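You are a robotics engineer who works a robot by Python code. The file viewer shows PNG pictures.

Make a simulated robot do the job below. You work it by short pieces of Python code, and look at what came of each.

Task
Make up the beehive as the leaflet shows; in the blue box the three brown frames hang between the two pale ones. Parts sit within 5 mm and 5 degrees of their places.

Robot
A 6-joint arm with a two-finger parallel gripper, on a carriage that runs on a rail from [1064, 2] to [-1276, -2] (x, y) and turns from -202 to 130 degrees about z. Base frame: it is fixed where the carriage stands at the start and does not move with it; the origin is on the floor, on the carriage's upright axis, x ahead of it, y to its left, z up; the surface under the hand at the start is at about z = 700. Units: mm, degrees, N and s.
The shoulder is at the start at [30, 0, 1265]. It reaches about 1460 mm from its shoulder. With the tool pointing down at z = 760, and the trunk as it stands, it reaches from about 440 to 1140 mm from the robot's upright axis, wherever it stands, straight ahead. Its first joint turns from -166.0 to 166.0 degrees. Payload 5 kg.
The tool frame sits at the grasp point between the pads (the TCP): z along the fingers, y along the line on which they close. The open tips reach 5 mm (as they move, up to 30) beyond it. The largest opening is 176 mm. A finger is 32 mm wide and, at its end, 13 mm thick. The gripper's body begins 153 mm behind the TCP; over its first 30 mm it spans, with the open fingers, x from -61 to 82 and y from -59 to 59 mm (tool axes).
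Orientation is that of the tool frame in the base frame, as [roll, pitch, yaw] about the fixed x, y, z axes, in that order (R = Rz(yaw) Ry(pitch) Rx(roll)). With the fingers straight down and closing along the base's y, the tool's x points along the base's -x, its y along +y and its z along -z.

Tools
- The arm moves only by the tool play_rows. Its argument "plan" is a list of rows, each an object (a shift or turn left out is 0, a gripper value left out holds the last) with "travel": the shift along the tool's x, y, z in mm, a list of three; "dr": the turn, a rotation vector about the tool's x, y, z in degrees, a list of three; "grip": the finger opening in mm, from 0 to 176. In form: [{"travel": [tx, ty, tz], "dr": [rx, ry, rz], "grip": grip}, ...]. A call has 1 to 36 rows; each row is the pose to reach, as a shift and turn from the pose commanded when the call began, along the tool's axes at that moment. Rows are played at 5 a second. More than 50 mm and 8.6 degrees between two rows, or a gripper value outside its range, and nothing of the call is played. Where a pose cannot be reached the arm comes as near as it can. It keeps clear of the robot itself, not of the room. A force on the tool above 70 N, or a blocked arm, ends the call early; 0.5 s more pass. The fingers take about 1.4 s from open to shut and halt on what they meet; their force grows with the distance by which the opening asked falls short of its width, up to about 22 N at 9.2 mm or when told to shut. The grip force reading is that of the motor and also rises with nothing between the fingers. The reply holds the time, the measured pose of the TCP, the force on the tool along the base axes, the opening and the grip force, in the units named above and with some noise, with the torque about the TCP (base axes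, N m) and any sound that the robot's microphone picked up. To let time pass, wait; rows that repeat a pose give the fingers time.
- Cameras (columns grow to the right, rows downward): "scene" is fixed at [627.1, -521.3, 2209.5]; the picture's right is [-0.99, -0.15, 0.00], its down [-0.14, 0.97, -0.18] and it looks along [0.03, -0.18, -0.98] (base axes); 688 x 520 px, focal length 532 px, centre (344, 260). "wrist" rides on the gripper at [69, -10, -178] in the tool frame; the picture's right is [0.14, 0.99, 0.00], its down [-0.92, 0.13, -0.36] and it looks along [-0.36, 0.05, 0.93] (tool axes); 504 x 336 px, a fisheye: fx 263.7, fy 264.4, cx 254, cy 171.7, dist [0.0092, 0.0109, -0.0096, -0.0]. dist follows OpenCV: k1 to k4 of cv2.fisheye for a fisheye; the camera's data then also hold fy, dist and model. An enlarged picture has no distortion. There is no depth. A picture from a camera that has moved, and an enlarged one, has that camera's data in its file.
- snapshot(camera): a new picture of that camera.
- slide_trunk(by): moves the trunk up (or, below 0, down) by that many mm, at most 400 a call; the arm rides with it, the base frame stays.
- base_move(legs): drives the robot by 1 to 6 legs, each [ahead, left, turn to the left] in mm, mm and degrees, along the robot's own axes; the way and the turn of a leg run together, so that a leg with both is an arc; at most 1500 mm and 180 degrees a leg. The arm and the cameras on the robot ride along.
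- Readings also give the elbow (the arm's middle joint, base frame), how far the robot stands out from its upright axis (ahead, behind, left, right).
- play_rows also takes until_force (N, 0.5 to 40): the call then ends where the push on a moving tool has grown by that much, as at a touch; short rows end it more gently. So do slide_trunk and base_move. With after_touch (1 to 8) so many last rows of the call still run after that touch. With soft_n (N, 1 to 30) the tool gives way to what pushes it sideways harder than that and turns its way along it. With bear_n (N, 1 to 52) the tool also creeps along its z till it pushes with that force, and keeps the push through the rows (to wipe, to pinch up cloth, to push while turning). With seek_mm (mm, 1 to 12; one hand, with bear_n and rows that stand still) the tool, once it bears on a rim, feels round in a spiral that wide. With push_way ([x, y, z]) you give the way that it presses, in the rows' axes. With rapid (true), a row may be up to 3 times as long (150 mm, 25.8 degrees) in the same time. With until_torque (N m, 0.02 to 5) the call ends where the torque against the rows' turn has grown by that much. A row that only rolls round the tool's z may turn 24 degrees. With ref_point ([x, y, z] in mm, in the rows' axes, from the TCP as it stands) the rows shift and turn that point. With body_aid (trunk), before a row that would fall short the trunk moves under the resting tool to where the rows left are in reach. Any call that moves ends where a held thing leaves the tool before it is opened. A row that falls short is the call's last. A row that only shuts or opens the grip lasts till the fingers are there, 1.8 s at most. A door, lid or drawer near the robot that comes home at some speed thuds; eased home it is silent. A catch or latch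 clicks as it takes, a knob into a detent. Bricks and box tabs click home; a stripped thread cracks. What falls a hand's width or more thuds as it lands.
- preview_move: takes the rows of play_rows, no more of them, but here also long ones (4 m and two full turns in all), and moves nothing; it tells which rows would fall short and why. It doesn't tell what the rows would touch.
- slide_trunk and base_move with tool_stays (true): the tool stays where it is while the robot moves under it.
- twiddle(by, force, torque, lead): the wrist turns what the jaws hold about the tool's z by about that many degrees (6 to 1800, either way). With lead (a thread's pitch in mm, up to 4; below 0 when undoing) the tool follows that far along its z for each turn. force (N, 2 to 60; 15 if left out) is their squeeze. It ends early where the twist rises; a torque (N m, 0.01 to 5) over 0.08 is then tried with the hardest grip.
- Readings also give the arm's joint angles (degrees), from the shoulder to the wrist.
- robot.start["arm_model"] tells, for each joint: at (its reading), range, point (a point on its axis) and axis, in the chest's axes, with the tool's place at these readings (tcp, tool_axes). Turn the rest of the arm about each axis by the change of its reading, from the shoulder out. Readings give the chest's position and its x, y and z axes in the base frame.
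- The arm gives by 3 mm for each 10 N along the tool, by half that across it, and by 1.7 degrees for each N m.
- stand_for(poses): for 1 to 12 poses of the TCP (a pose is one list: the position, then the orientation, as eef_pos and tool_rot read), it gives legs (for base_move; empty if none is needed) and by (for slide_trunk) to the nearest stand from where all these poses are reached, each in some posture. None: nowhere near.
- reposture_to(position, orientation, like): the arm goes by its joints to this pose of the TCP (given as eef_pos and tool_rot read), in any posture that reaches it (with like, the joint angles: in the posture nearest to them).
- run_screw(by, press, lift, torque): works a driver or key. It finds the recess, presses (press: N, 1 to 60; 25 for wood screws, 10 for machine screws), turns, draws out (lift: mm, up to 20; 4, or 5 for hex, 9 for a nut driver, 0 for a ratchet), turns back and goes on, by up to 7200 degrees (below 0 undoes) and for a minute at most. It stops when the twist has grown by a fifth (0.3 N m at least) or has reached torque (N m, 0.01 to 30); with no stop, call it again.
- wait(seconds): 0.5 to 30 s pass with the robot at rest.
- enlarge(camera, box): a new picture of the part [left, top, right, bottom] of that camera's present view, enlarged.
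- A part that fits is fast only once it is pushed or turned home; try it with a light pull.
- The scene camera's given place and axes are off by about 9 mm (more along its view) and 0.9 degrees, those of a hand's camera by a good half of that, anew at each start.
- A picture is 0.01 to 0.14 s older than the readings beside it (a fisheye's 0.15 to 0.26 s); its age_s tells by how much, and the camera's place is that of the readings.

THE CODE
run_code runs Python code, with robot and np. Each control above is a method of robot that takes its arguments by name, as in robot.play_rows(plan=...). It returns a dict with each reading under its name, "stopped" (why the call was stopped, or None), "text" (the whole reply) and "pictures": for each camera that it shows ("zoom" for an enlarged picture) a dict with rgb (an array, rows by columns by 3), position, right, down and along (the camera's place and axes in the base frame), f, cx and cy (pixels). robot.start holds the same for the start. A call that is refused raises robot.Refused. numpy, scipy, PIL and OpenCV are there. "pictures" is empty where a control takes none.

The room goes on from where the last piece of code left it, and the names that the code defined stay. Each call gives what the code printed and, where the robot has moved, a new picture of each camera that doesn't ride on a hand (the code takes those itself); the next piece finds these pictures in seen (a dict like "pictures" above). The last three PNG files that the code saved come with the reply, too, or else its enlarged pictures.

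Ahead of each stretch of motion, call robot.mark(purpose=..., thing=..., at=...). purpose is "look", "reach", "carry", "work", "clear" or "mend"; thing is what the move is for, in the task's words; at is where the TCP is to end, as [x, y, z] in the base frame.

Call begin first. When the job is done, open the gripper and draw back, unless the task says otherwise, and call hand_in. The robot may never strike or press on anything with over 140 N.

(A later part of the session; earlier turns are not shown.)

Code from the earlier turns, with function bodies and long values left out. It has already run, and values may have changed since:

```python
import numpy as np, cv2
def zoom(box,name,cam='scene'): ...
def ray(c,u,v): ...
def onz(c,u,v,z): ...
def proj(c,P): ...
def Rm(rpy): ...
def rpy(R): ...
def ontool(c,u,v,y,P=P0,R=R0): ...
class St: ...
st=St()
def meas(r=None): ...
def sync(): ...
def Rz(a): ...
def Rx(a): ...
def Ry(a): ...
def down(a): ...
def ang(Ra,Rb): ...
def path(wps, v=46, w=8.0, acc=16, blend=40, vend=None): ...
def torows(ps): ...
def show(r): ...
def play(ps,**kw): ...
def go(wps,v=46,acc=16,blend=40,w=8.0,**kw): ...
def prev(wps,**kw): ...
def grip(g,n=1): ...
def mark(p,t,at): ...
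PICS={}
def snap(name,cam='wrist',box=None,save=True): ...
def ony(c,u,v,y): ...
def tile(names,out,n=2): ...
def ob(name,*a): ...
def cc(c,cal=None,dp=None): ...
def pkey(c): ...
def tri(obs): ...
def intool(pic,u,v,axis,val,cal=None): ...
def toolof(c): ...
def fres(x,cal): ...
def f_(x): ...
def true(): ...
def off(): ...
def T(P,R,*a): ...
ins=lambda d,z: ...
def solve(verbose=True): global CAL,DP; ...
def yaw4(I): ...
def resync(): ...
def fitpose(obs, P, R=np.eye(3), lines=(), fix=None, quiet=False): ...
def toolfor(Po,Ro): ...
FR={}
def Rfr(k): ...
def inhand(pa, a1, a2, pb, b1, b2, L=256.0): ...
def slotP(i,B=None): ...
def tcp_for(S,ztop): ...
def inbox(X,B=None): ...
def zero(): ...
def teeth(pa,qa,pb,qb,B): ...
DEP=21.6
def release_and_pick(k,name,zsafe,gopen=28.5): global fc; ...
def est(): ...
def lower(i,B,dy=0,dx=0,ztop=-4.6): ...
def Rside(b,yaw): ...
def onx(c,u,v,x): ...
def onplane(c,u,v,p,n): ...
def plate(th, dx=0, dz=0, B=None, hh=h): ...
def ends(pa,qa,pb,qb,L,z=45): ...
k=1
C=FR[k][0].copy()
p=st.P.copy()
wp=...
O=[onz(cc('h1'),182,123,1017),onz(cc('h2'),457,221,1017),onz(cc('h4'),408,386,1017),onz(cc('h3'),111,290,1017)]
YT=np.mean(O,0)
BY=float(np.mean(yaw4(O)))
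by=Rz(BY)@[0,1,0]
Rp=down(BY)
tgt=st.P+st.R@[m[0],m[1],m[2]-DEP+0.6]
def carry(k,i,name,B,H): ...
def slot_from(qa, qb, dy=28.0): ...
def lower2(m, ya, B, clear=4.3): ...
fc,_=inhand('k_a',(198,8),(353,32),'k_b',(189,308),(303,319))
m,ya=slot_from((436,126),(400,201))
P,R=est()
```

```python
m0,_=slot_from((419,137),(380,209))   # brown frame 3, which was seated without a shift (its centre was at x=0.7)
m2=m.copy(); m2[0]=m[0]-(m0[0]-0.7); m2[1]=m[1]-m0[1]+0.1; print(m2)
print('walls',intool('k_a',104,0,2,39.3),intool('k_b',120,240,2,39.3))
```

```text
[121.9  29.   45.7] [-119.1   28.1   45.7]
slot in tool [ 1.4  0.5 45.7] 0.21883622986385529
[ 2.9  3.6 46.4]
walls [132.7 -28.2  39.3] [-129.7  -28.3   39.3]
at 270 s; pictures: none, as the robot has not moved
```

```python
m2[0]=2.3
def release_and_pick(k,name,zsafe,gopen=28.5,corr=np.zeros(3)):
    C=FR[k][0].copy()+corr; C[2]=863.3
    mark('clear','frame',st.P+[0,0,45])
    grip(gopen)
    zero()
    mark('reach',name,C+[0,0,DEP])
    up=st.P.copy(); up[2]=zsafe
    edge=up+(C-up)*(900-up[0])/(C[0]-up[0]); edge[2]=zsafe
    mid=C+[0,0,0]; mid[2]=965; mid[:2]=C[:2]+(up[:2]-C[:2])*0.05
    go([(st.P+[0,0,14],None,gopen,14),(up,None,gopen),(edge,down(-60),gopen),(mid,down(-88),gopen),(C+[0,0,42],Rfr(k),gopen)],v=46,acc=12,blend=28)
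    P,R=off(); P2,_=meas(); st.oP=(st.P-(P+P2)/2)*0.7; st.oR=np.eye(3)
    r=go([T(C+[0,0,32],Rfr(k),gopen),T(C+[0,0,DEP],Rfr(k),gopen)],v=5,blend=3,until_force=6)
    P,R=off()
    if r['stopped'] and P[2]>C[2]+24: snap('k_stop',box=[170,100,340,230]); return False
    grip(0); P,R=off()
    global fc
    fc=np.array([0.3,0,P[2]-C[2]-0.8]); print('fc',fc)
    if not 22<st.r['grip_width']<26: print('odd width'); snap('k_stop',box=[170,100,340,230]); return False
    return True
if lower2(m2,0,YT,4.0):
    if release_and_pick(4,'orange frame',1095): carry(4,2,'orange frame',YT+[-1.2,1.5,0],80)
```

```text
correct [-2.1  3.4  0. ] -22.6371458676617
t 272.0 stop: None | P [ 665.7 -710.3 1034.2] rpy [179.9, 0.0, 179.4] | F [-0.5, 0.1, -1.5] T [0.03, -0.01, 0.0] | g 24.1 21.7
   meas-cmd [ 3.2 -1.8  0.3] [ 0.1 -0.  -0. ] J [106.2, 27.9, 0.0, 99.9, 0.0, 52.2, -106.1]
   > joints allow a turn about the tool's z of: [270.0, -60.0]
frame at [ -0.6 -86.   -2.1]
t 272.6 stop: None | P [ 664.3 -710.4 1034.3] rpy [179.9, 0.0, 179.4] | F [-0.3, 2.0, 0.5] T [0.0, 0.03, 0.03] | g 28.1 0.0
   meas-cmd [ 1.8 -1.9  0.4] [ 0.1 -0.  -0. ] J [106.2, 27.8, 0.0, 99.9, 0.0, 52.2, -106.1]
   > mean force: [0.14, 1.43, -0.41]
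   > joints allow a turn about the tool's z of: [270.0, -60.0]
t 276.7 stop: None | P [1020.5 -619.6  905.5] rpy [-179.6, -0.1, 87.7] | F [0.7, 0.0, 0.3] T [-0.04, 0.03, 0.0] | g 28.3 0.1
   meas-cmd [ 2.4 -4.2  0.2] [ 0.1  0.4 -0. ] J [76.4, 28.7, 0.0, 119.6, -0.7, 31.9, 16.1]
   > joints allow a turn about the tool's z of: [150.0, -180.0]
true [1020.2 -619.2  906.3] [-179.6    0.1   87.6] cmd-true [-2.1  3.9 -1. ] [ 0.  -0.4  0.1]
t 278.0 stop: None | P [1017.5 -615.2  882.8] rpy [-179.6, 0.2, 87.7] | F [0.3, -0.1, -0.7] T [0.0, 0.02, 0.01] | g 28.3 0.0
   meas-cmd [ 0.9 -2.7 -1.7] [-0.2  0.4 -0. ] J [76.6, 30.1, 0.0, 120.7, -0.6, 29.3, 15.8]
   > joints allow a turn about the tool's z of: [150.0, -180.0]
true [1017.  -615.9  883. ] [-179.6   -0.    87.7] cmd-true [-0.4  3.4  1.5] [-0.1 -0.4 -0. ]
t 278.6 stop: None | P [1017.5 -615.2  883. ] rpy [-179.6, 0.2, 87.7] | F [0.0, 0.0, 0.2] T [-0.11, 0.0, 0.03] | g 24.2 21.3
   meas-cmd [ 0.9 -2.7 -1.5] [-0.2  0.4 -0. ] J [76.6, 30.1, 0.0, 120.7, -0.6, 29.3, 15.7]
   > mean force: [0.01, -0.3, 0.0]
   > joints allow a turn about the tool's z of: [150.0, -180.0]
true [1017.  -615.8  883.2] [-179.6   -0.    87.7] cmd-true [-0.4  3.3  1.3] [-0.  -0.4 -0. ]
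fc [ 0.3  0.  19.1]
t 284.8 stop: None | P [ 667.  -535.9 1054.6] rpy [-179.9, -0.3, 179.4] | F [0.3, -0.1, -1.8] T [0.01, -0.01, 0.01] | g 24.2 21.9
   meas-cmd [ 1.5 -1.4 -0. ] [-0.1  0.3 -0. ] J [110.8, 14.6, 0.0, 119.7, -0.3, 45.5, -110.6]
   > joints allow a turn about the tool's z of: [280.0, -60.0]
true [ 665.9 -535.8 1054.5] [-179.9   -0.3  179.4] cmd-true [-0.4  1.4  0.1] [ 0.1 -0.3  0. ]
frame ends [-127.2   86.3   19.6] [128.8  86.3  18.2]
at 285 s; pictures: scene, seat.png, a.png, k_w.png
```

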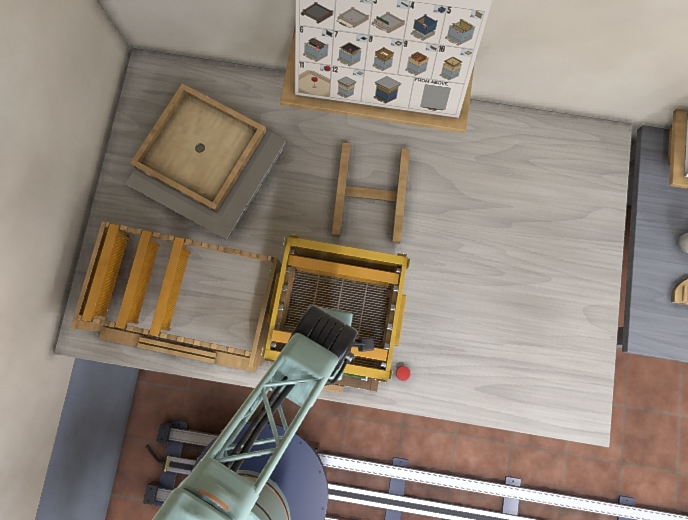

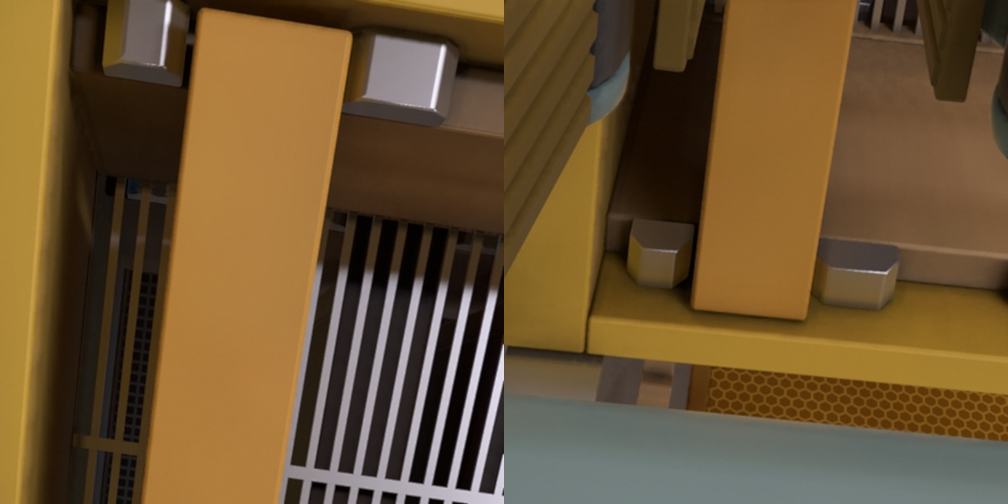

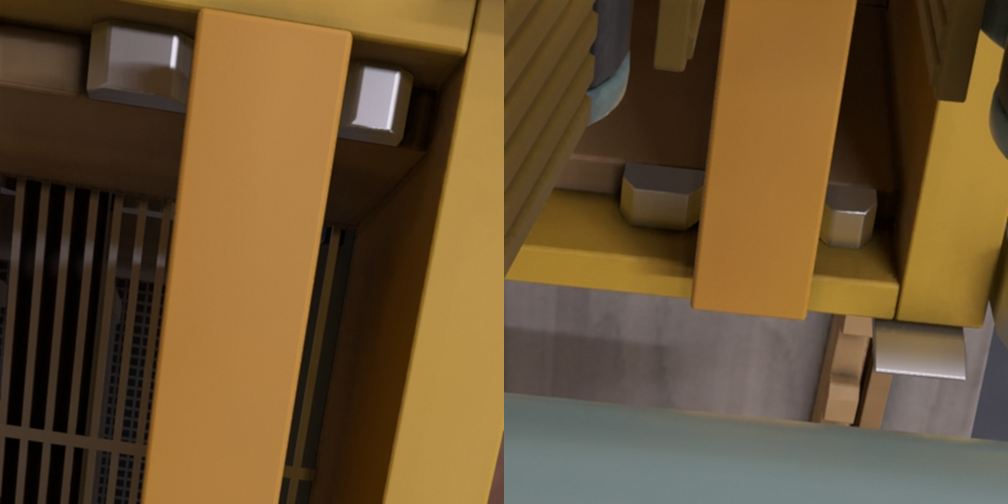

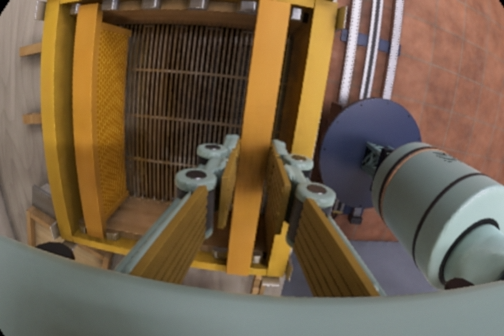

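```python
st.P=st.P+[1.2,-1.8,0]
fc,_=inhand('k_a',(198,8),(353,32),'k_b',(188,308),(303,319))
m,ya=slot_from((102,87),(128,187),-28.)
m[0]-=0.7
if lower2(m,0,YT,3.6):
    if release_and_pick(6,'orange frame',1095): carry(6,-1,'orange frame',YT+[-0.8,0.8,0],80)
```

```text
ends [128.1  -0.2  19.7] [-127.9    0.4   19.7] w 24.0 23.8
[121.7 -27.6  44.3] [-119.3  -28.1   44.3]
slot in tool [ 1.2  0.2 44.3] 0.10707809432515918
correct [-0.3  0.1  0. ] -20.966474677901985
t 286.6 stop: stopped in row 6: the force on the tool changed by as much as was asked; the commanded pose now lies on the row's line, as far along as the tool got | P [ 665.3 -536.2 1039.3] rpy [-179.9, -0.3, 179.5] | F [0.6, 1.8, -0.4] T [0.03, -0.08, 0.18] | g 24.2 21.8
   meas-cmd [ -1.4   0.1 -15.3] [-0.1  0.3  0.1] J [110.9, 15.7, 0.0, 120.5, -0.4, 43.6, -110.7]
   > joints allow a turn about the tool's z of: [280.0, -60.0]
   > stopped in row 6: the force on the tool changed by as much as was asked; the commanded pose now lies on the row's line, as far along as the tool got
frame at [-0.9 87.3  2.8]
at 287 s; pictures: scene, seat.png
```

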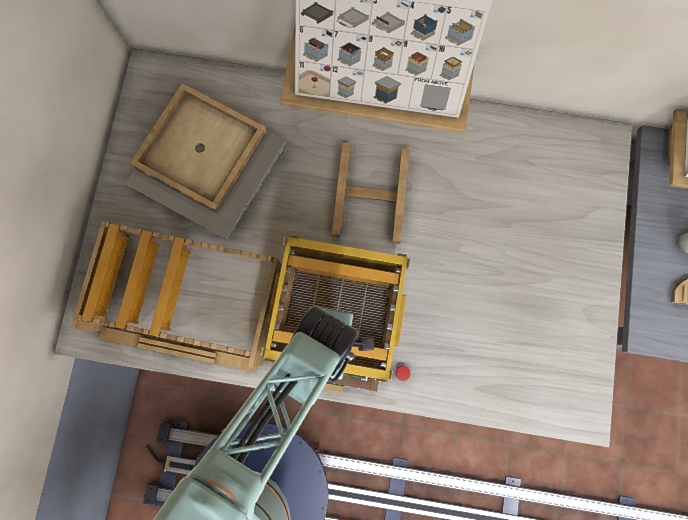

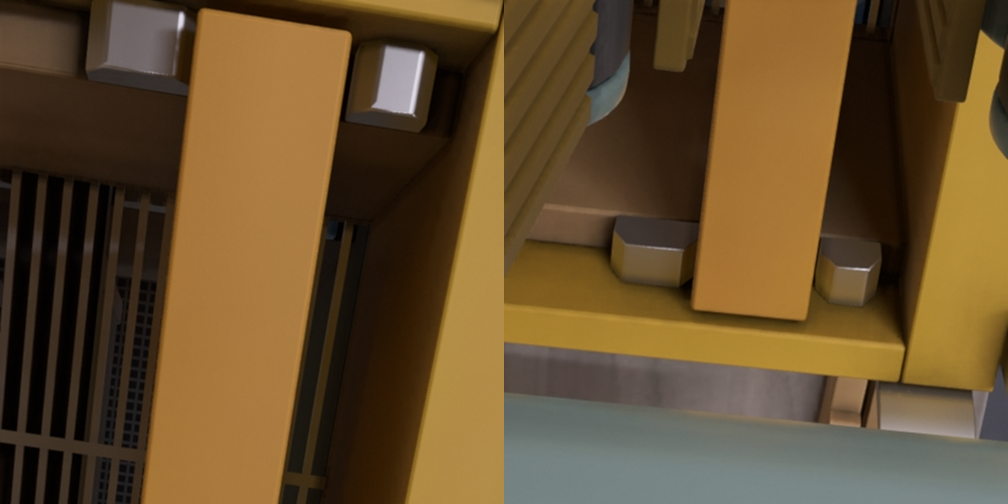

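```python
m,ya=ends('k_c',(99,66),'k_d',(118,246),241.,z=30); m[1]+=28; print(m,ya)
m2,ya2=ends('k_c',(417,119),'k_d',(364,267),241.,z=30); m2[1]-=22; print(m2,ya2)
print(intool('k_c',496,29,2,m[2]-7),intool('k_d',402,344,2,m[2]-7))
```

```text
[120.5 -27.   27.1] [-120.5  -27.5   27.1]
[-0.   0.7 27.1] 0.13231093927670542
[120.4  25.4  28.6] [-120.6   24.2   28.6]
[-0.1  2.8 28.6] 0.2692988044838642
[131.6  33.6  20.1] [-132.    33.6   20.1]
at 287 s; pictures: none, as the robot has not moved
```

```python
p=st.P+by*1.3; R1=st.R@Rz(0.15)
r=go([(p+[0,0,0.5],R1,0),(p+[0,0,-5],R1,0)],v=2,blend=0.3,until_force=7)
P,R=est(); e_=inbox(P+R@fc,YT); print(e_)
snap('k_c',box=[225,0,315,90],save=False); snap('k_d',box=[195,215,285,305],save=False); tile(['k_c','k_d'],'seat.png')
if e_[2]<0.2:
    if release_and_pick(6,'orange frame',1095): carry(6,-1,'orange frame',YT+[-0.8,0.8,0],80)
```

```text
t 287.7 stop: None | P [ 666.3 -534.6 1033.3] rpy [-179.9, -0.2, 179.4] | F [0.0, -1.1, -0.3] T [0.0, -0.05, -0.06] | g 24.2 21.7
   meas-cmd [ 1.   0.3 -1. ] [-0.  -0.1  0.1] J [110.9, 15.9, 0.0, 121.0, -0.2, 43.0, -110.7]
   > joints allow a turn about the tool's z of: [280.0, -60.0]
[-0.4 89.  -2. ]
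t 288.2 stop: None | P [ 666.6 -535.9 1035.1] rpy [-179.8, -0.2, 179.4] | F [0.1, -2.8, 1.3] T [0.01, 0.02, -0.04] | g 28.0 0.0
   meas-cmd [ 1.3 -1.   0.8] [-0.1 -0.1  0.1] J [110.9, 15.9, 0.0, 120.9, -0.2, 43.0, -110.7]
   > mean force: [0.09, -2.54, 0.69]
   > joints allow a turn about the tool's z of: [280.0, -60.0]
t 292.5 stop: None | P [1107.5 -620.9  905.8] rpy [179.8, 0.0, 87.7] | F [-0.7, -0.1, -0.2] T [-0.01, -0.01, -0.02] | g 28.5 0.0
   meas-cmd [ 1.3 -1.7  0.5] [-0.  -0.2 -0.1] J [69.3, 30.1, 0.0, 116.2, 0.2, 33.6, 22.2]
   > joints allow a turn about the tool's z of: [150.0, -190.0]
true [1107.7 -621.3  906.3] [179.9  -0.   87.8] cmd-true [-1.5  2.2 -1. ] [-0.   0.1  0. ]
t 294.0 stop: stopped in row 5: the force on the tool changed by as much as was asked; the commanded pose now lies on the row's line, as far along as the tool got | P [1107.  -618.8  895.5] rpy [179.8, 0.1, 87.7] | F [-0.7, -0.3, 0.8] T [0.0, -0.02, 0.02] | g 28.5 0.0
   meas-cmd [ 0.8  0.4 -9.8] [-0.1 -0.2 -0.1] J [69.3, 30.9, 0.0, 116.8, 0.3, 32.1, 22.1]
   > joints allow a turn about the tool's z of: [150.0, -190.0]
   > stopped in row 5: the force on the tool changed by as much as was asked; the commanded pose now lies on the row's line, as far along as the tool got
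true [1107.  -619.9  894.7] [179.8   0.1  87.8] cmd-true [-0.   1.1  0.8] [-0.  -0.1 -0.1]
at 294 s; pictures: scene, seat.png, k_stop.png
```

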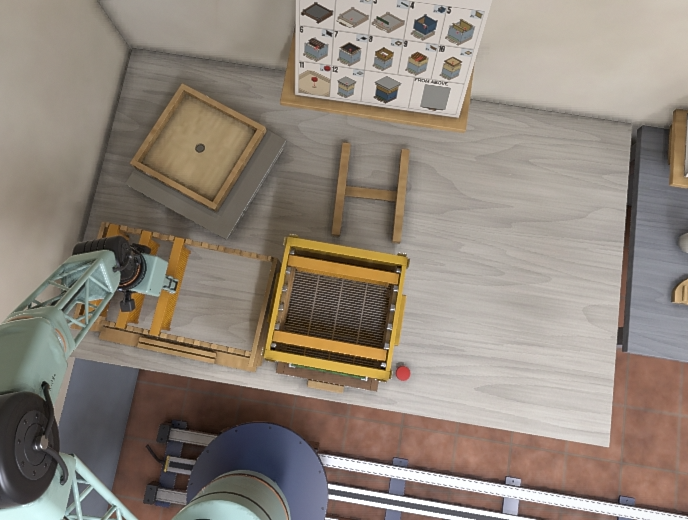

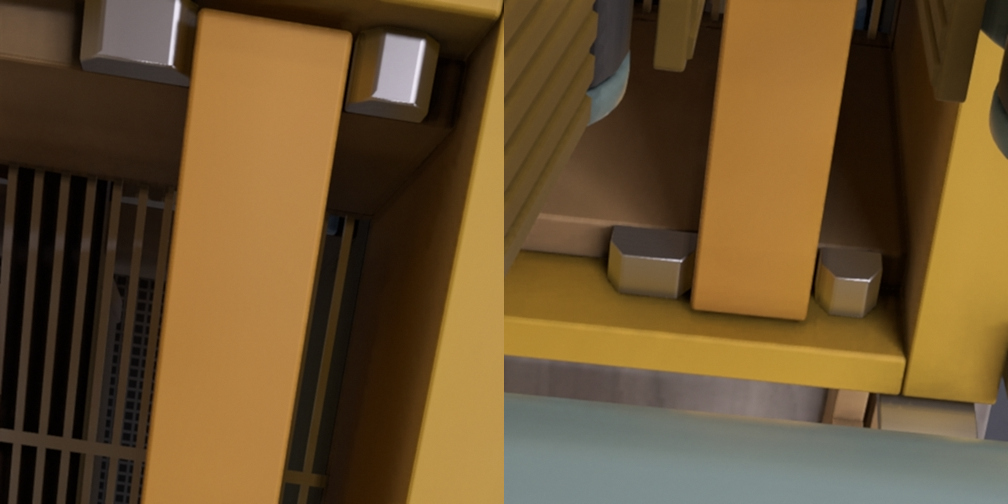

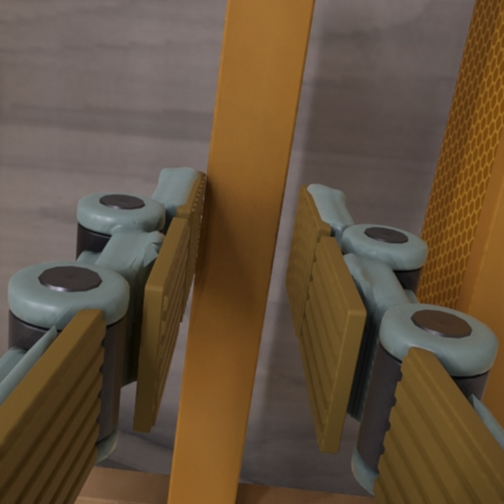

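```python
a_=intool('k_stop',201,220,2,31.5); b_=intool('k_stop',279,220,2,31.5); print(a_,b_)
dy=(a_[1]+b_[1])/2; p=st.P+st.R@[0,dy,0]
r=go([(p+[0,0,1.5],None,34),(p+[0,0,-10.3],None,34)],v=3,blend=1,until_force=6)
P,R=off()
if not r['stopped']:
    grip(0); fc=np.array([0.3,0,20.]); carry(6,-1,'orange frame',YT+[-0.8,0.8,0],80)
```

```text
[ -0.1 -14.2  31.5] [ 3.1  9.6 31.5]
t 295.3 stop: None | P [1105.1 -617.7  884.4] rpy [179.8, 0.1, 87.7] | F [-0.2, 0.1, 0.4] T [-0.01, 0.0, 0.01] | g 34.5 0.0
   meas-cmd [ 0.4  1.  -0.8] [-0.  0.  0.] J [69.5, 31.5, 0.0, 117.5, 0.3, 30.9, 21.9]
   > joints allow a turn about the tool's z of: [150.0, -190.0]
true [1105.  -618.2  884.8] [179.7   0.2  87.8] cmd-true [-0.3 -0.5  0.4] [ 0.1  0.1 -0.1]
t 296.1 stop: None | P [1105.2 -617.7  884.6] rpy [179.8, 0.1, 87.7] | F [0.3, -0.1, 0.7] T [-0.09, -0.02, -0.03] | g 24.0 21.3
   meas-cmd [ 0.5  1.  -0.6] [-0.  0.  0.] J [69.5, 31.4, 0.0, 117.5, 0.3, 30.9, 22.0]
   > mean force: [0.29, -0.12, -0.01]
   > joints allow a turn about the tool's z of: [150.0, -190.0]
t 302.5 stop: None | P [ 665.2 -667.8 1055.8] rpy [179.8, 0.0, 179.8] | F [0.4, 0.1, -1.0] T [-0.01, 0.02, -0.02] | g 24.0 21.6
   meas-cmd [ 0.6 -0.6  0.3] [ 0.2 -0.   0.4] J [107.1, 24.0, 0.0, 104.0, 0.0, 52.2, -107.3]
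   > joints allow a turn about the tool's z of: [280.0, -60.0]
true [ 665.7 -669.2 1055.1] [179.8   0.1 179.6] cmd-true [-1.2  2.1  0.4] [-0.2  0.1 -0.2]
frame ends [-126.3  -46.7   18.5] [129.7 -45.9  18.7]
at 303 s; pictures: scene, a.png, k_w.png
```

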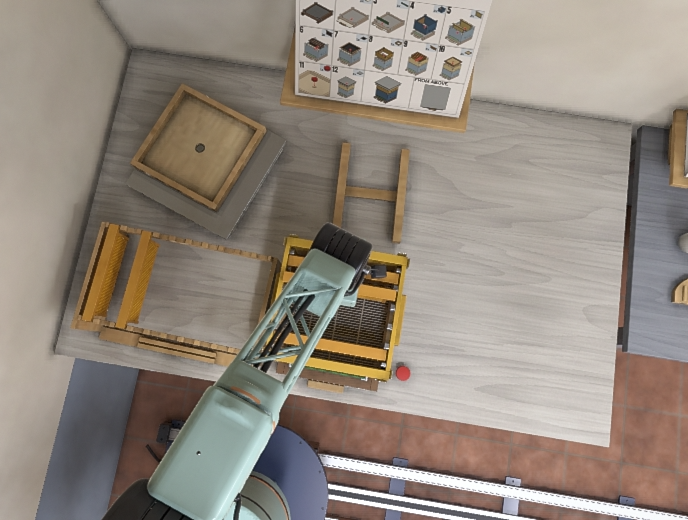

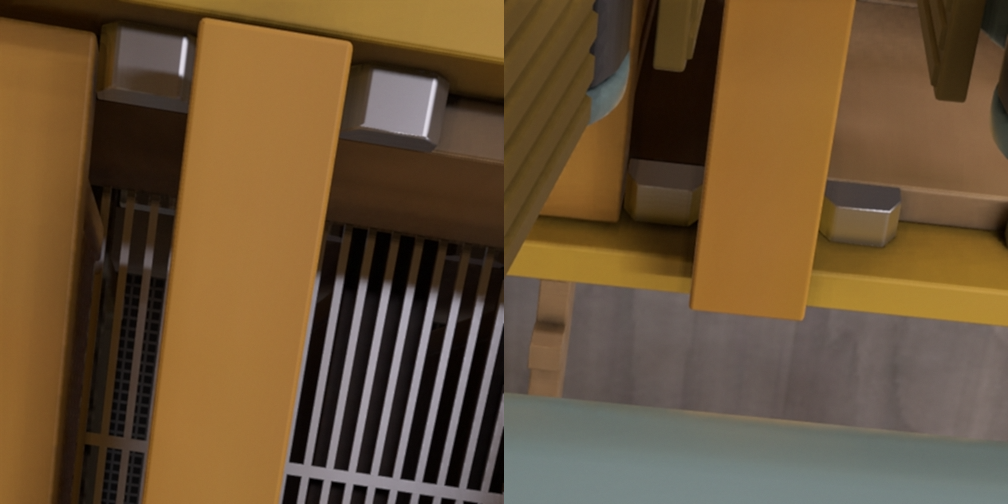

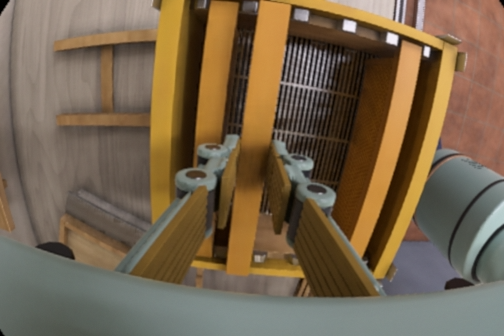

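```python
def release_and_pick(k,name,zsafe,gopen=28.5,gpick=36):
    C=FR[k][0].copy()+[-0.7,0,0]; C[2]=863.3
    mark('clear','frame',st.P+[0,0,45])
    grip(gopen)
    zero()
    mark('reach',name,C+[0,0,DEP])
    up=st.P.copy(); up[2]=zsafe
    edge=up+(C-up)*(900-up[0])/(C[0]-up[0]); edge[2]=zsafe
    mid=C+[0,0,0]; mid[2]=965; mid[:2]=C[:2]+(up[:2]-C[:2])*0.05
    go([(st.P+[0,0,14],None,gopen,14),(up,None,gopen),(edge,down(-60),gpick),(mid,down(-88),gpick),(C+[0,0,42],Rfr(k),gpick)],v=46,acc=12,blend=28)
    P,R=off(); P2,_=meas(); st.oP=(st.P-(P+P2)/2)*0.8; st.oR=np.eye(3)
    r=go([T(C+[0,0,32],Rfr(k),gpick),T(C+[0,0,DEP],Rfr(k),gpick)],v=5,blend=3,until_force=6)
    P,R=off()
    if r['stopped'] and P[2]>C[2]+24: snap('k_stop',box=[170,100,340,230]); return False
    grip(0); P,R=off()
    global fc
    fc=np.array([0.3,0,P[2]-C[2]-0.8]); print('fc',fc)
    if not 22<st.r['grip_width']<26: print('odd width'); snap('k_stop',box=[170,100,340,230]); return False
    return True
fc,_=inhand('k_a',(200,17),(353,42),'k_b',(187,308),(301,320))
m1,y1_=slot_from((429,137),(387,210),28.); m2,y2_=slot_from((113,90),(137,185),-28.)
m=(m1+m2)/2; m[0]-=0.7
if lower2(m,0,YT,3.6):
    if release_and_pick(8,'orange frame',1095): carry(8,0,'orange frame',YT+[-0.8,1.5,0],80)
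```

```text
ends [127.2   0.2  20.5] [-128.8    0.2   20.5] w 23.9 23.7
[122.1  30.7  45.4] [-118.9   29.6   45.4]
slot in tool [ 1.6  2.2 45.4] 0.2595026391247358
[121.7 -25.7  45.2] [-119.3  -26.2   45.2]
slot in tool [ 1.2  2.  45.2] 0.11417745318098205
correct [-1.5  1.9  0. ] -21.18270715765889
t 304.3 stop: None | P [ 663.8 -665.9 1035.2] rpy [179.9, -0.5, 179.5] | F [0.7, 0.0, 0.8] T [-0.01, 0.22, -0.03] | g 24.0 21.1
   meas-cmd [ 0.7 -0.7  0.9] [0.1 0.5 0.1] J [107.1, 24.8, 0.0, 105.6, -0.5, 49.6, -106.8]
   > joints allow a turn about the tool's z of: [280.0, -60.0]
frame at [ -0.2 -41.8  -2.8]
t 305.1 stop: None | P [ 664.5 -665.9 1032.5] rpy [179.9, 0.1, 179.5] | F [-0.4, 0.3, 0.4] T [-0.01, 0.03, -0.01] | g 28.4 0.0
   meas-cmd [ 1.4 -0.7 -1.8] [ 0.1 -0.1  0.1] J [107.3, 24.9, 0.0, 105.5, 0.2, 49.8, -107.4]
   > mean force: [-0.05, -0.14, 0.5]
   > joints allow a turn about the tool's z of: [280.0, -60.0]
t 309.9 stop: None | P [1193.9 -623.9  905.8] rpy [179.9, 0.0, 87.6] | F [0.6, -1.2, 0.0] T [0.01, -0.01, -0.03] | g 35.1 0.0
   meas-cmd [ 0.7 -0.2  0.5] [-0.  -0.1 -0.1] J [62.8, 32.4, 0.0, 111.4, 0.2, 36.1, 28.8]
   > joints allow a turn about the tool's z of: [140.0, -200.0]
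true [1194.4 -624.9  905.5] [179.8  -0.   87.7] cmd-true [-1.1  1.3 -0.2] [-0.   0.2  0. ]
t 311.3 stop: None | P [1193.7 -623.2  882.6] rpy [179.9, 0.0, 87.6] | F [-0.4, 0.8, 0.0] T [0.05, 0.01, 0.0] | g 35.1 0.1
   meas-cmd [ 1.2 -0.1 -2. ] [-0.  -0.1 -0.1] J [62.8, 33.8, 0.0, 112.2, 0.3, 33.9, 28.8]
   > joints allow a turn about the tool's z of: [140.0, -200.0]
true [1193.5 -623.   883.4] [179.9   0.   87.7] cmd-true [-0.9 -0.1  1.2] [0.  0.1 0.1]
t 312.0 stop: None | P [1193.7 -623.   882.6] rpy [179.9, 0.0, 87.6] | F [1.1, 0.4, 0.1] T [-0.01, -0.01, 0.01] | g 24.0 21.6
   meas-cmd [ 1.2  0.1 -2. ] [-0.  -0.1 -0.1] J [62.8, 33.8, 0.0, 112.2, 0.3, 33.9, 28.8]
   > mean force: [-0.25, -0.08, 0.32]
   > joints allow a turn about the tool's z of: [140.0, -200.0]
true [1193.5 -622.8  883.5] [179.9   0.   87.7] cmd-true [-1.  -0.2  1.2] [0.  0.1 0.1]
fc [ 0.3  0.  19.4]
t 318.7 stop: None | P [ 664.  -623.1 1056.1] rpy [-180.0, 0.1, 179.6] | F [0.1, -0.1, 0.4] T [-0.04, -0.03, -0.03] | g 24.0 21.1
   meas-cmd [-1.  -0.6  1.2] [-0.  -0.1  0.2] J [108.4, 20.8, 0.0, 109.5, 0.1, 49.6, -108.7]
   > joints allow a turn about the tool's z of: [280.0, -60.0]
true [ 664.  -622.9 1055.1] [-180.     0.   179.8] cmd-true [ 1.1  0.5 -0.3] [ 0.   0.  -0.3]
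frame ends [-128.5   -1.6   19.2] [127.5  -0.   19.4]
at 319 s; pictures: scene, seat.png, a.png, k_w.png
```

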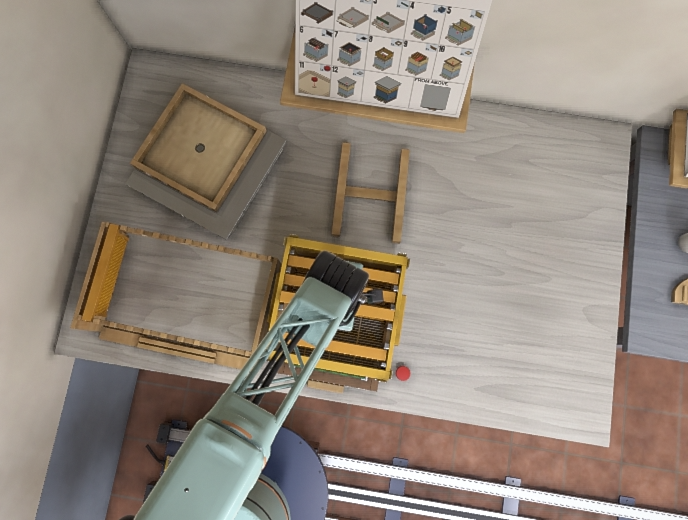

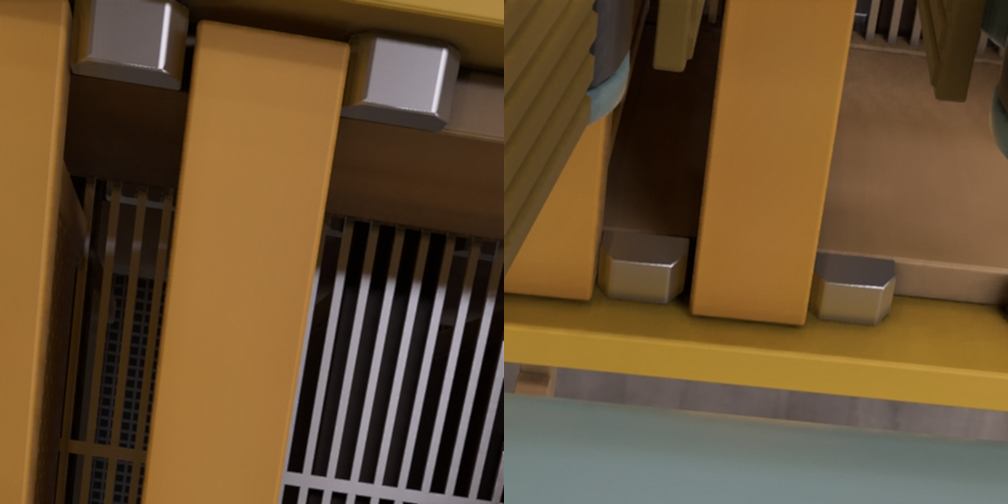

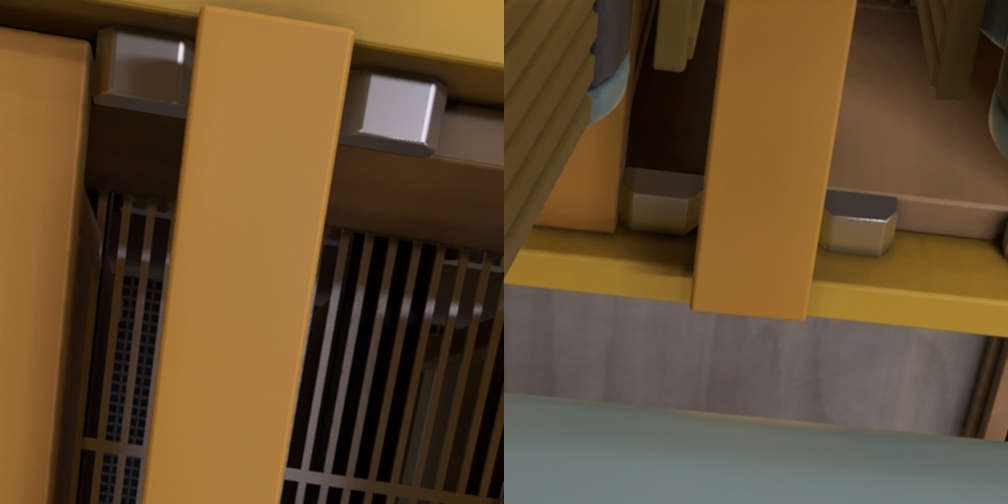

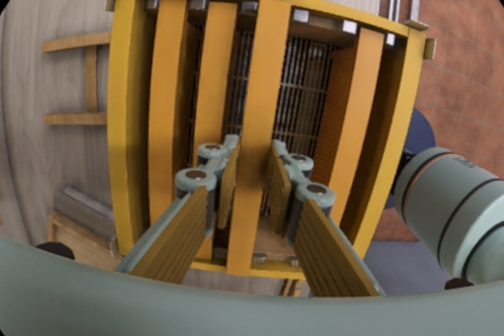

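```python
import inspect
fc,_=inhand('k_a',(201,5),(355,30),'k_b',(188,309),(303,320))
m1,_=slot_from((426,143),(381,221),28.)
m2,_=slot_from((109,95),(130,196),-28.)
print(fc,m1,m2, st.P)
```

```text
ends [128.3   0.1  19.2] [-127.7    0.4   19.2] w 23.8 23.7
[120.7  30.   43.3] [-120.3   28.4   43.3]
slot in tool [ 0.2  1.2 43.3] 0.3867014700903946
[120.4 -26.2  43. ] [-120.6  -27.3   43. ]
slot in tool [-0.1  1.2 43. ] 0.2769153537127873
[ 0.3  0.3 19.2] [ 0.2  1.2 43.3] [-0.1  1.2 43. ] [ 665.  -622.5 1054.9]
at 319 s; pictures: none, as the robot has not moved
```

```python
m=(m1+m2)/2; m[0]-=0.7; m[1]-=0.4
ok=lower2(m,0,YT,3.6); print(ok)
if ok:
    if release_and_pick(10,'orange frame',1095,gpick=32): carry(10,1,'orange frame',YT+[-0.8,1.5,0],80)
```

```text
correct [1.  0.5 0. ] -20.314486830222542
t 320.3 stop: None | P [ 665.9 -621.8 1032.3] rpy [179.9, 0.0, 179.6] | F [0.3, 0.1, -0.2] T [0.04, -0.12, -0.01] | g 24.0 21.4
   meas-cmd [-0.1  0.1 -2.2] [ 0.1 -0.   0.2] J [108.3, 22.0, 0.0, 110.9, 0.0, 47.3, -108.4]
   > joints allow a turn about the tool's z of: [280.0, -60.0]
frame at [ 0.6  1.4 -2. ]
True
t 321.1 stop: None | P [ 665.9 -621.8 1032.2] rpy [180.0, 0.0, 179.6] | F [0.1, -0.8, 0.2] T [-0.04, 0.02, 0.01] | g 28.1 0.1
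   meas-cmd [-0.1  0.1 -2.3] [-0.   0.   0.2] J [108.3, 22.0, 0.0, 110.9, 0.0, 47.2, -108.4]
   > mean force: [-0.2, 0.62, 0.37]
   > joints allow a turn about the tool's z of: [280.0, -60.0]
t 326.0 stop: None | P [1281.1 -625.8  904.8] rpy [-179.8, -0.1, 87.7] | F [0.2, 0.5, -0.4] T [-0.04, 0.0, 0.01] | g 31.4 0.1
   meas-cmd [ 0.3  1.3 -0.5] [0.1 0.2 0. ] J [56.7, 35.3, 0.0, 105.1, -0.1, 39.8, 35.1]
   > joints allow a turn about the tool's z of: [130.0, -200.0]
true [1281.8 -626.6  902.9] [-179.9   -0.    87.7] cmd-true [-1.  -0.4  2.4] [-0.  -0.1  0. ]
t 327.3 stop: None | P [1279.3 -627.6  884.4] rpy [179.9, 0.0, 87.9] | F [0.4, 0.9, 0.1] T [-0.01, -0.03, -0.02] | g 31.4 0.1
   meas-cmd [-1.   0.2 -1.6] [-0.  -0.1  0.2] J [56.9, 36.5, 0.0, 105.7, 0.0, 37.8, 34.8]
   > joints allow a turn about the tool's z of: [130.0, -200.0]
true [1279.1 -627.7  885.1] [-179.9   -0.    87.7] cmd-true [ 1.1 -0.1  0.9] [-0.1 -0.1 -0. ]
t 328.0 stop: None | P [1279.5 -627.7  884.2] rpy [179.9, 0.0, 87.8] | F [1.1, -0.8, -0.4] T [0.02, 0.01, -0.03] | g 24.1 21.2
   meas-cmd [-0.8  0.1 -1.8] [-0.  -0.1  0.1] J [56.9, 36.5, 0.0, 105.7, 0.0, 37.8, 34.9]
   > mean force: [0.3, 0.05, 0.06]
   > joints allow a turn about the tool's z of: [130.0, -200.0]
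true [1279.3 -627.8  885. ] [-179.9   -0.    87.7] cmd-true [1. 0. 1.] [-0.1 -0.1  0. ]
fc [ 0.3  0.  20.9]
t 335.1 stop: None | P [ 665.1 -579.6 1055.2] rpy [-180.0, -0.1, 179.2] | F [1.0, 1.2, -0.8] T [-0.04, 0.02, 0.02] | g 24.1 21.5
   meas-cmd [-0.4 -1.1 -1.2] [ 0.   0.1 -0.2] J [109.6, 17.7, 0.0, 114.5, 0.0, 47.8, -109.4]
   > joints allow a turn about the tool's z of: [280.0, -60.0]
true [ 665.5 -580.3 1055.7] [-179.9    0.   179.3] cmd-true [-0.1  1.8  0.7] [0.1 0.  0.1]
frame ends [-127.4   42.    18.2] [128.6  41.7  18.4]
at 335 s; pictures: scene, seat.png, a.png, k_w.png
```

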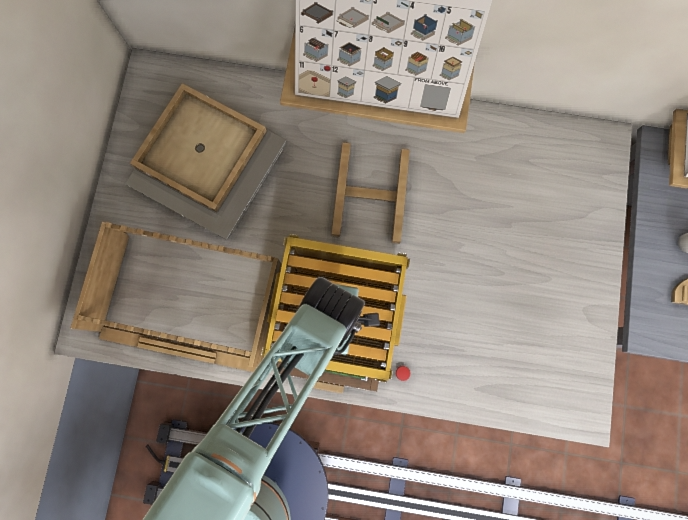

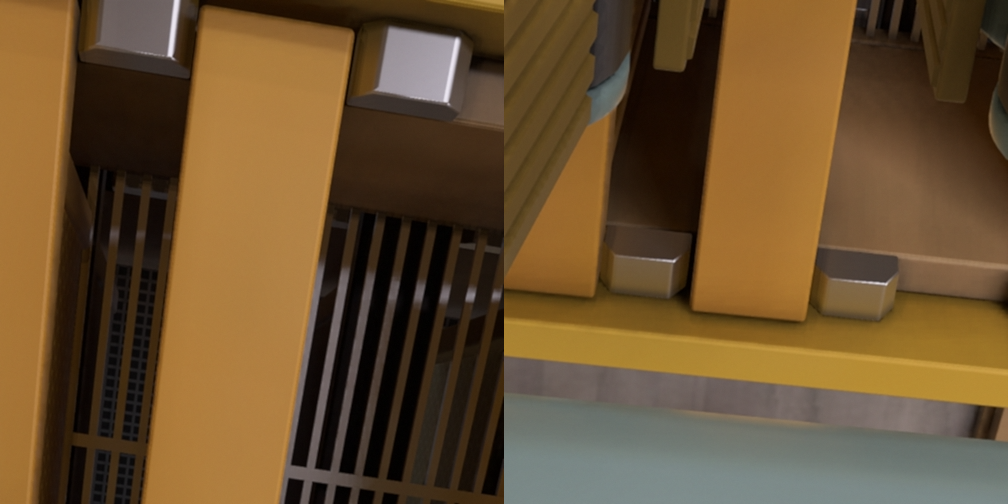

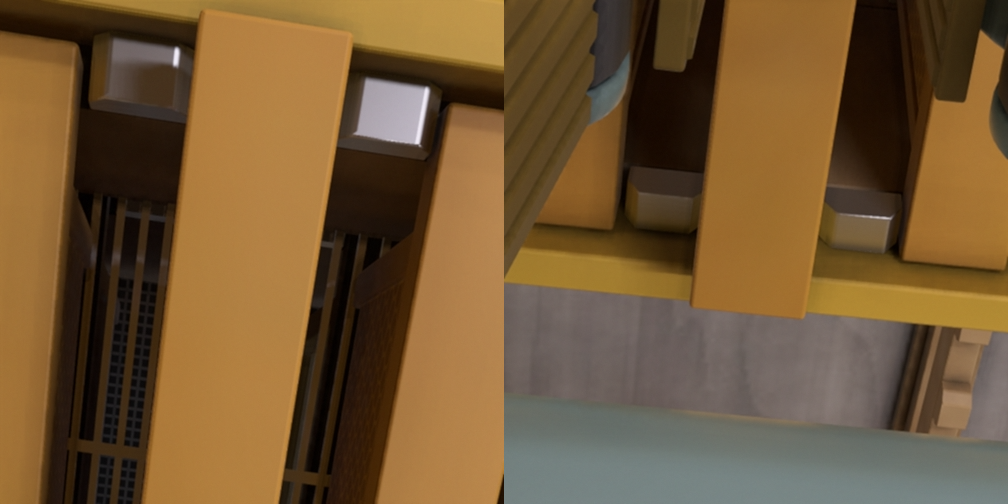

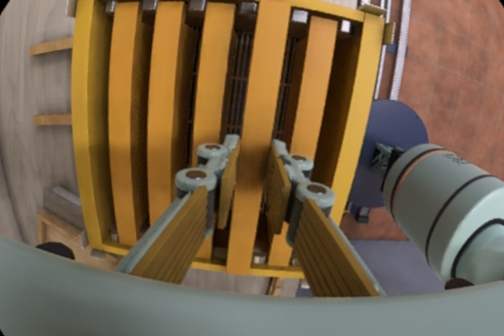

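```python
from PIL import Image
A=Image.fromarray(PICS['k_a']['rgb']); B_=Image.fromarray(PICS['k_b']['rgb'])
o=Image.new('RGB',(1200,900))
o.paste(A.crop((70,0,470,180)).resize((1200,540),Image.BICUBIC),(0,0)); o.paste(B_.crop((70,150,470,270)).resize((1200,360),Image.BICUBIC),(0,540)); o.save('a.png')
```

```text
at 335 s; pictures: a.png
```

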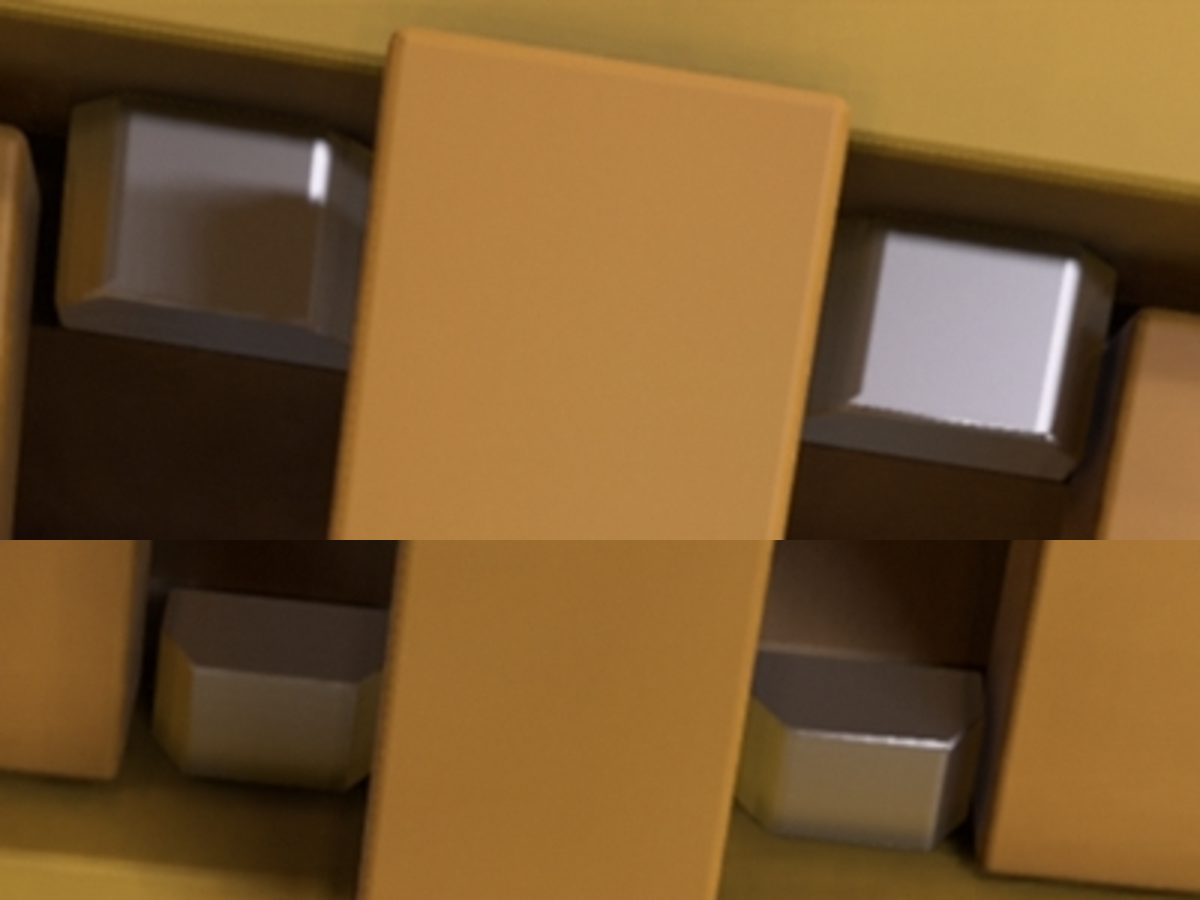

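```python
fc,_=inhand('k_a',(201,9),(353,33),'k_b',(188,307),(303,319))
m1,_=slot_from((420.7,145.3),(386.7,217.3),28.)
m2,_=slot_from((106,96.7),(134,192.3),-28.)
print(fc,m1,m2, st.P)
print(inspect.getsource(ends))
```

```text
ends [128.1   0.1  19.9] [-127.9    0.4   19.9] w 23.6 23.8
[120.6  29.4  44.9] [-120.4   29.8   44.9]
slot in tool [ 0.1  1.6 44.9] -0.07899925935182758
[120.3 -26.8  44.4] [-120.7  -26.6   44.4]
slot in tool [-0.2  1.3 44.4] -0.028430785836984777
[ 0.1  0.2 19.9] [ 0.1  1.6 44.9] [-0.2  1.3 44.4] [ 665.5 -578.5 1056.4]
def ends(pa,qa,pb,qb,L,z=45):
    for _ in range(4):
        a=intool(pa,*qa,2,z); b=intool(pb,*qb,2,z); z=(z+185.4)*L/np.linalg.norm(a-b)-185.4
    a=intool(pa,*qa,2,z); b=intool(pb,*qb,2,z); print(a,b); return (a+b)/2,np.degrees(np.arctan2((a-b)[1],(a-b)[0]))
at 335 s; pictures: none, as the robot has not moved
```

```python
m=(m1+m2)/2; m[0]-=0.5; m[1]-=0.5
ok=lower2(m,0,YT,3.6); print(ok)
snap('lf','scene',box=[290,25,480,120])
snap('cr','scene',box=[115,75,295,245])
```

```text
correct [0.6 0.7 0. ] -21.104877407701167
t 336.9 stop: None | P [ 666.2 -577.2 1033.9] rpy [179.9, -0.1, 179.2] | F [0.8, -0.2, -0.6] T [0.04, 0.06, 0.01] | g 24.1 21.8
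   meas-cmd [ 0.1  0.6 -1.4] [ 0.1  0.1 -0.2] J [109.6, 18.9, 0.0, 116.0, 0.0, 45.2, -109.4]
   > joints allow a turn about the tool's z of: [280.0, -60.0]
frame at [ 0.3 45.9 -1.6]
True
at 337 s; pictures: scene, seat.png, lf.png, cr.png
```

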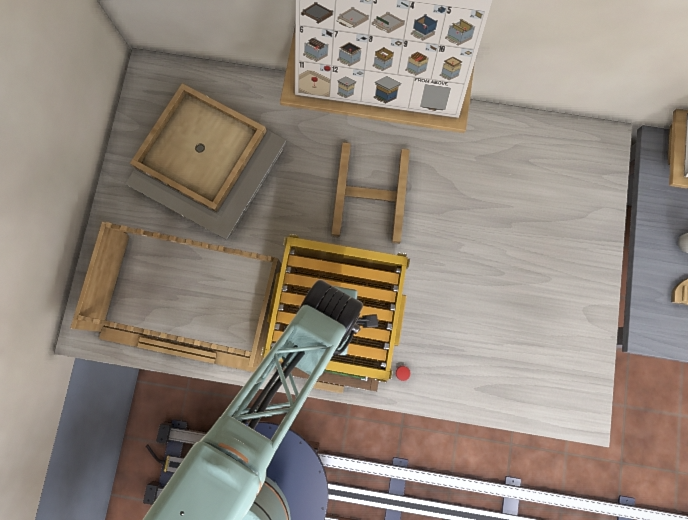

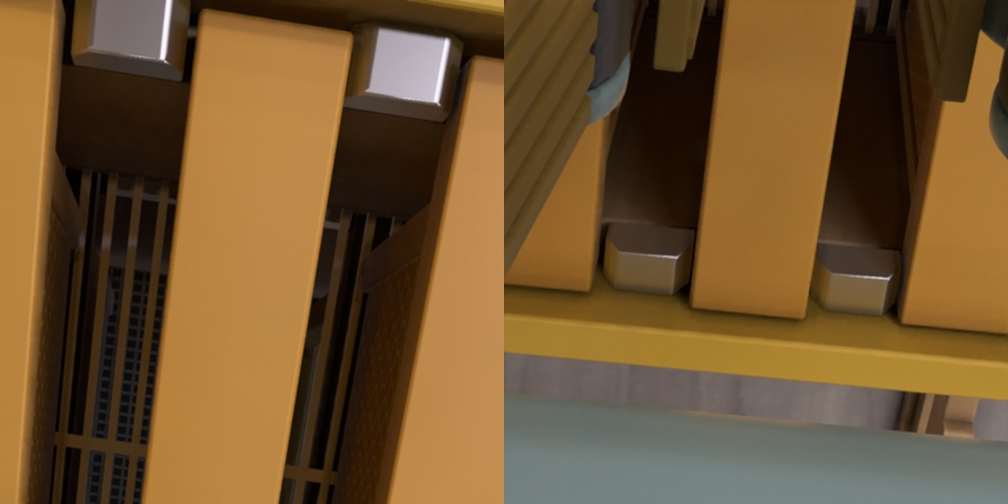

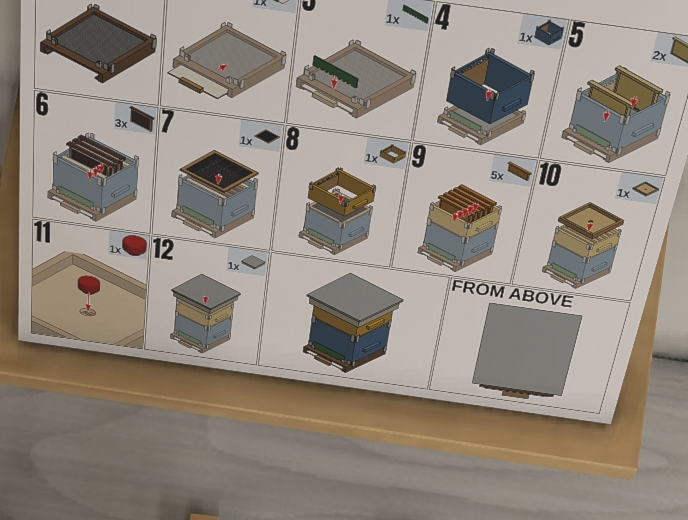

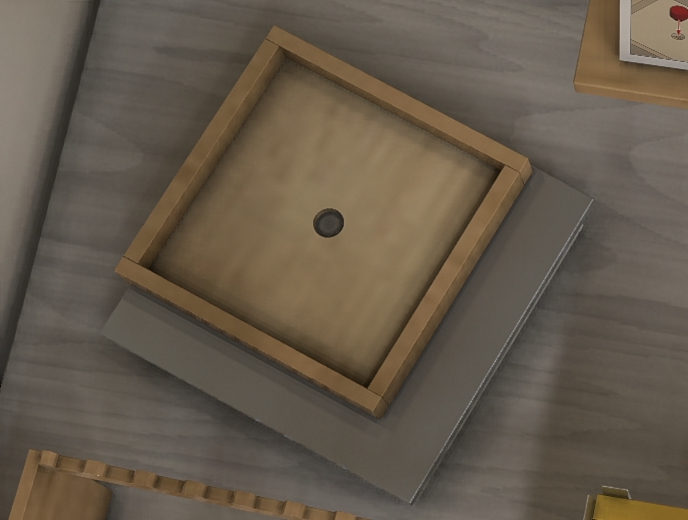

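```python
CY=-19.5; CC=np.array([1134.4,-1032.2,787.5]); cy_=Rz(CY)@[0,1,0]; cx_=Rz(CY)@[1,0,0]
G=CC+129.5*cy_
mark('clear','orange frame',st.P+[0,0,55])
grip(28.5); zero()
mark('reach','crown board',G+[0,0,6])
up=st.P.copy(); up[2]=1095
wps=[(st.P+[0,0,14],None,28.5,14),(up,None,28.5),([900,-730,1085],down(-9),40),(G+[-12,8,120],down(CY),44),(G+[0,0,58],down(CY),44)]
r=go(wps,v=46,acc=12,blend=35)
P,R=off()
snap('c_w'); snap('c_a',box=[150,60,360,270])
snap('hv','scene',box=[255,225,425,395])
```

```text
t 337.6 stop: None | P [ 666.1 -577.2 1033.9] rpy [-180.0, -0.1, 179.2] | F [-0.2, 0.3, -0.3] T [-0.01, 0.0, -0.01] | g 28.2 0.1
   meas-cmd [-0.   0.6 -1.4] [ 0.   0.1 -0.2] J [109.6, 18.9, 0.0, 116.0, 0.0, 45.2, -109.4]
   > mean force: [-0.33, 0.19, -0.24]
   > joints allow a turn about the tool's z of: [280.0, -60.0]
t 342.2 stop: None | P [1177.9 -909.6  842.8] rpy [179.8, -0.3, 160.7] | F [0.7, 0.3, -0.7] T [-0.02, 0.0, -0.01] | g 44.2 0.0
   meas-cmd [ 0.3  0.5 -2.7] [0.3 0.2 0.2] J [71.2, 54.0, 0.0, 71.4, -0.1, 54.9, -52.4]
   > joints allow a turn about the tool's z of: [220.0, -120.0]
true [1178.3 -910.7  842.7] [179.9  -0.3 160.7] cmd-true [-0.7  0.6  2.8] [-0.2 -0.3 -0.2]
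at 342 s; pictures: scene, c_w.png, c_a.png, hv.png
```

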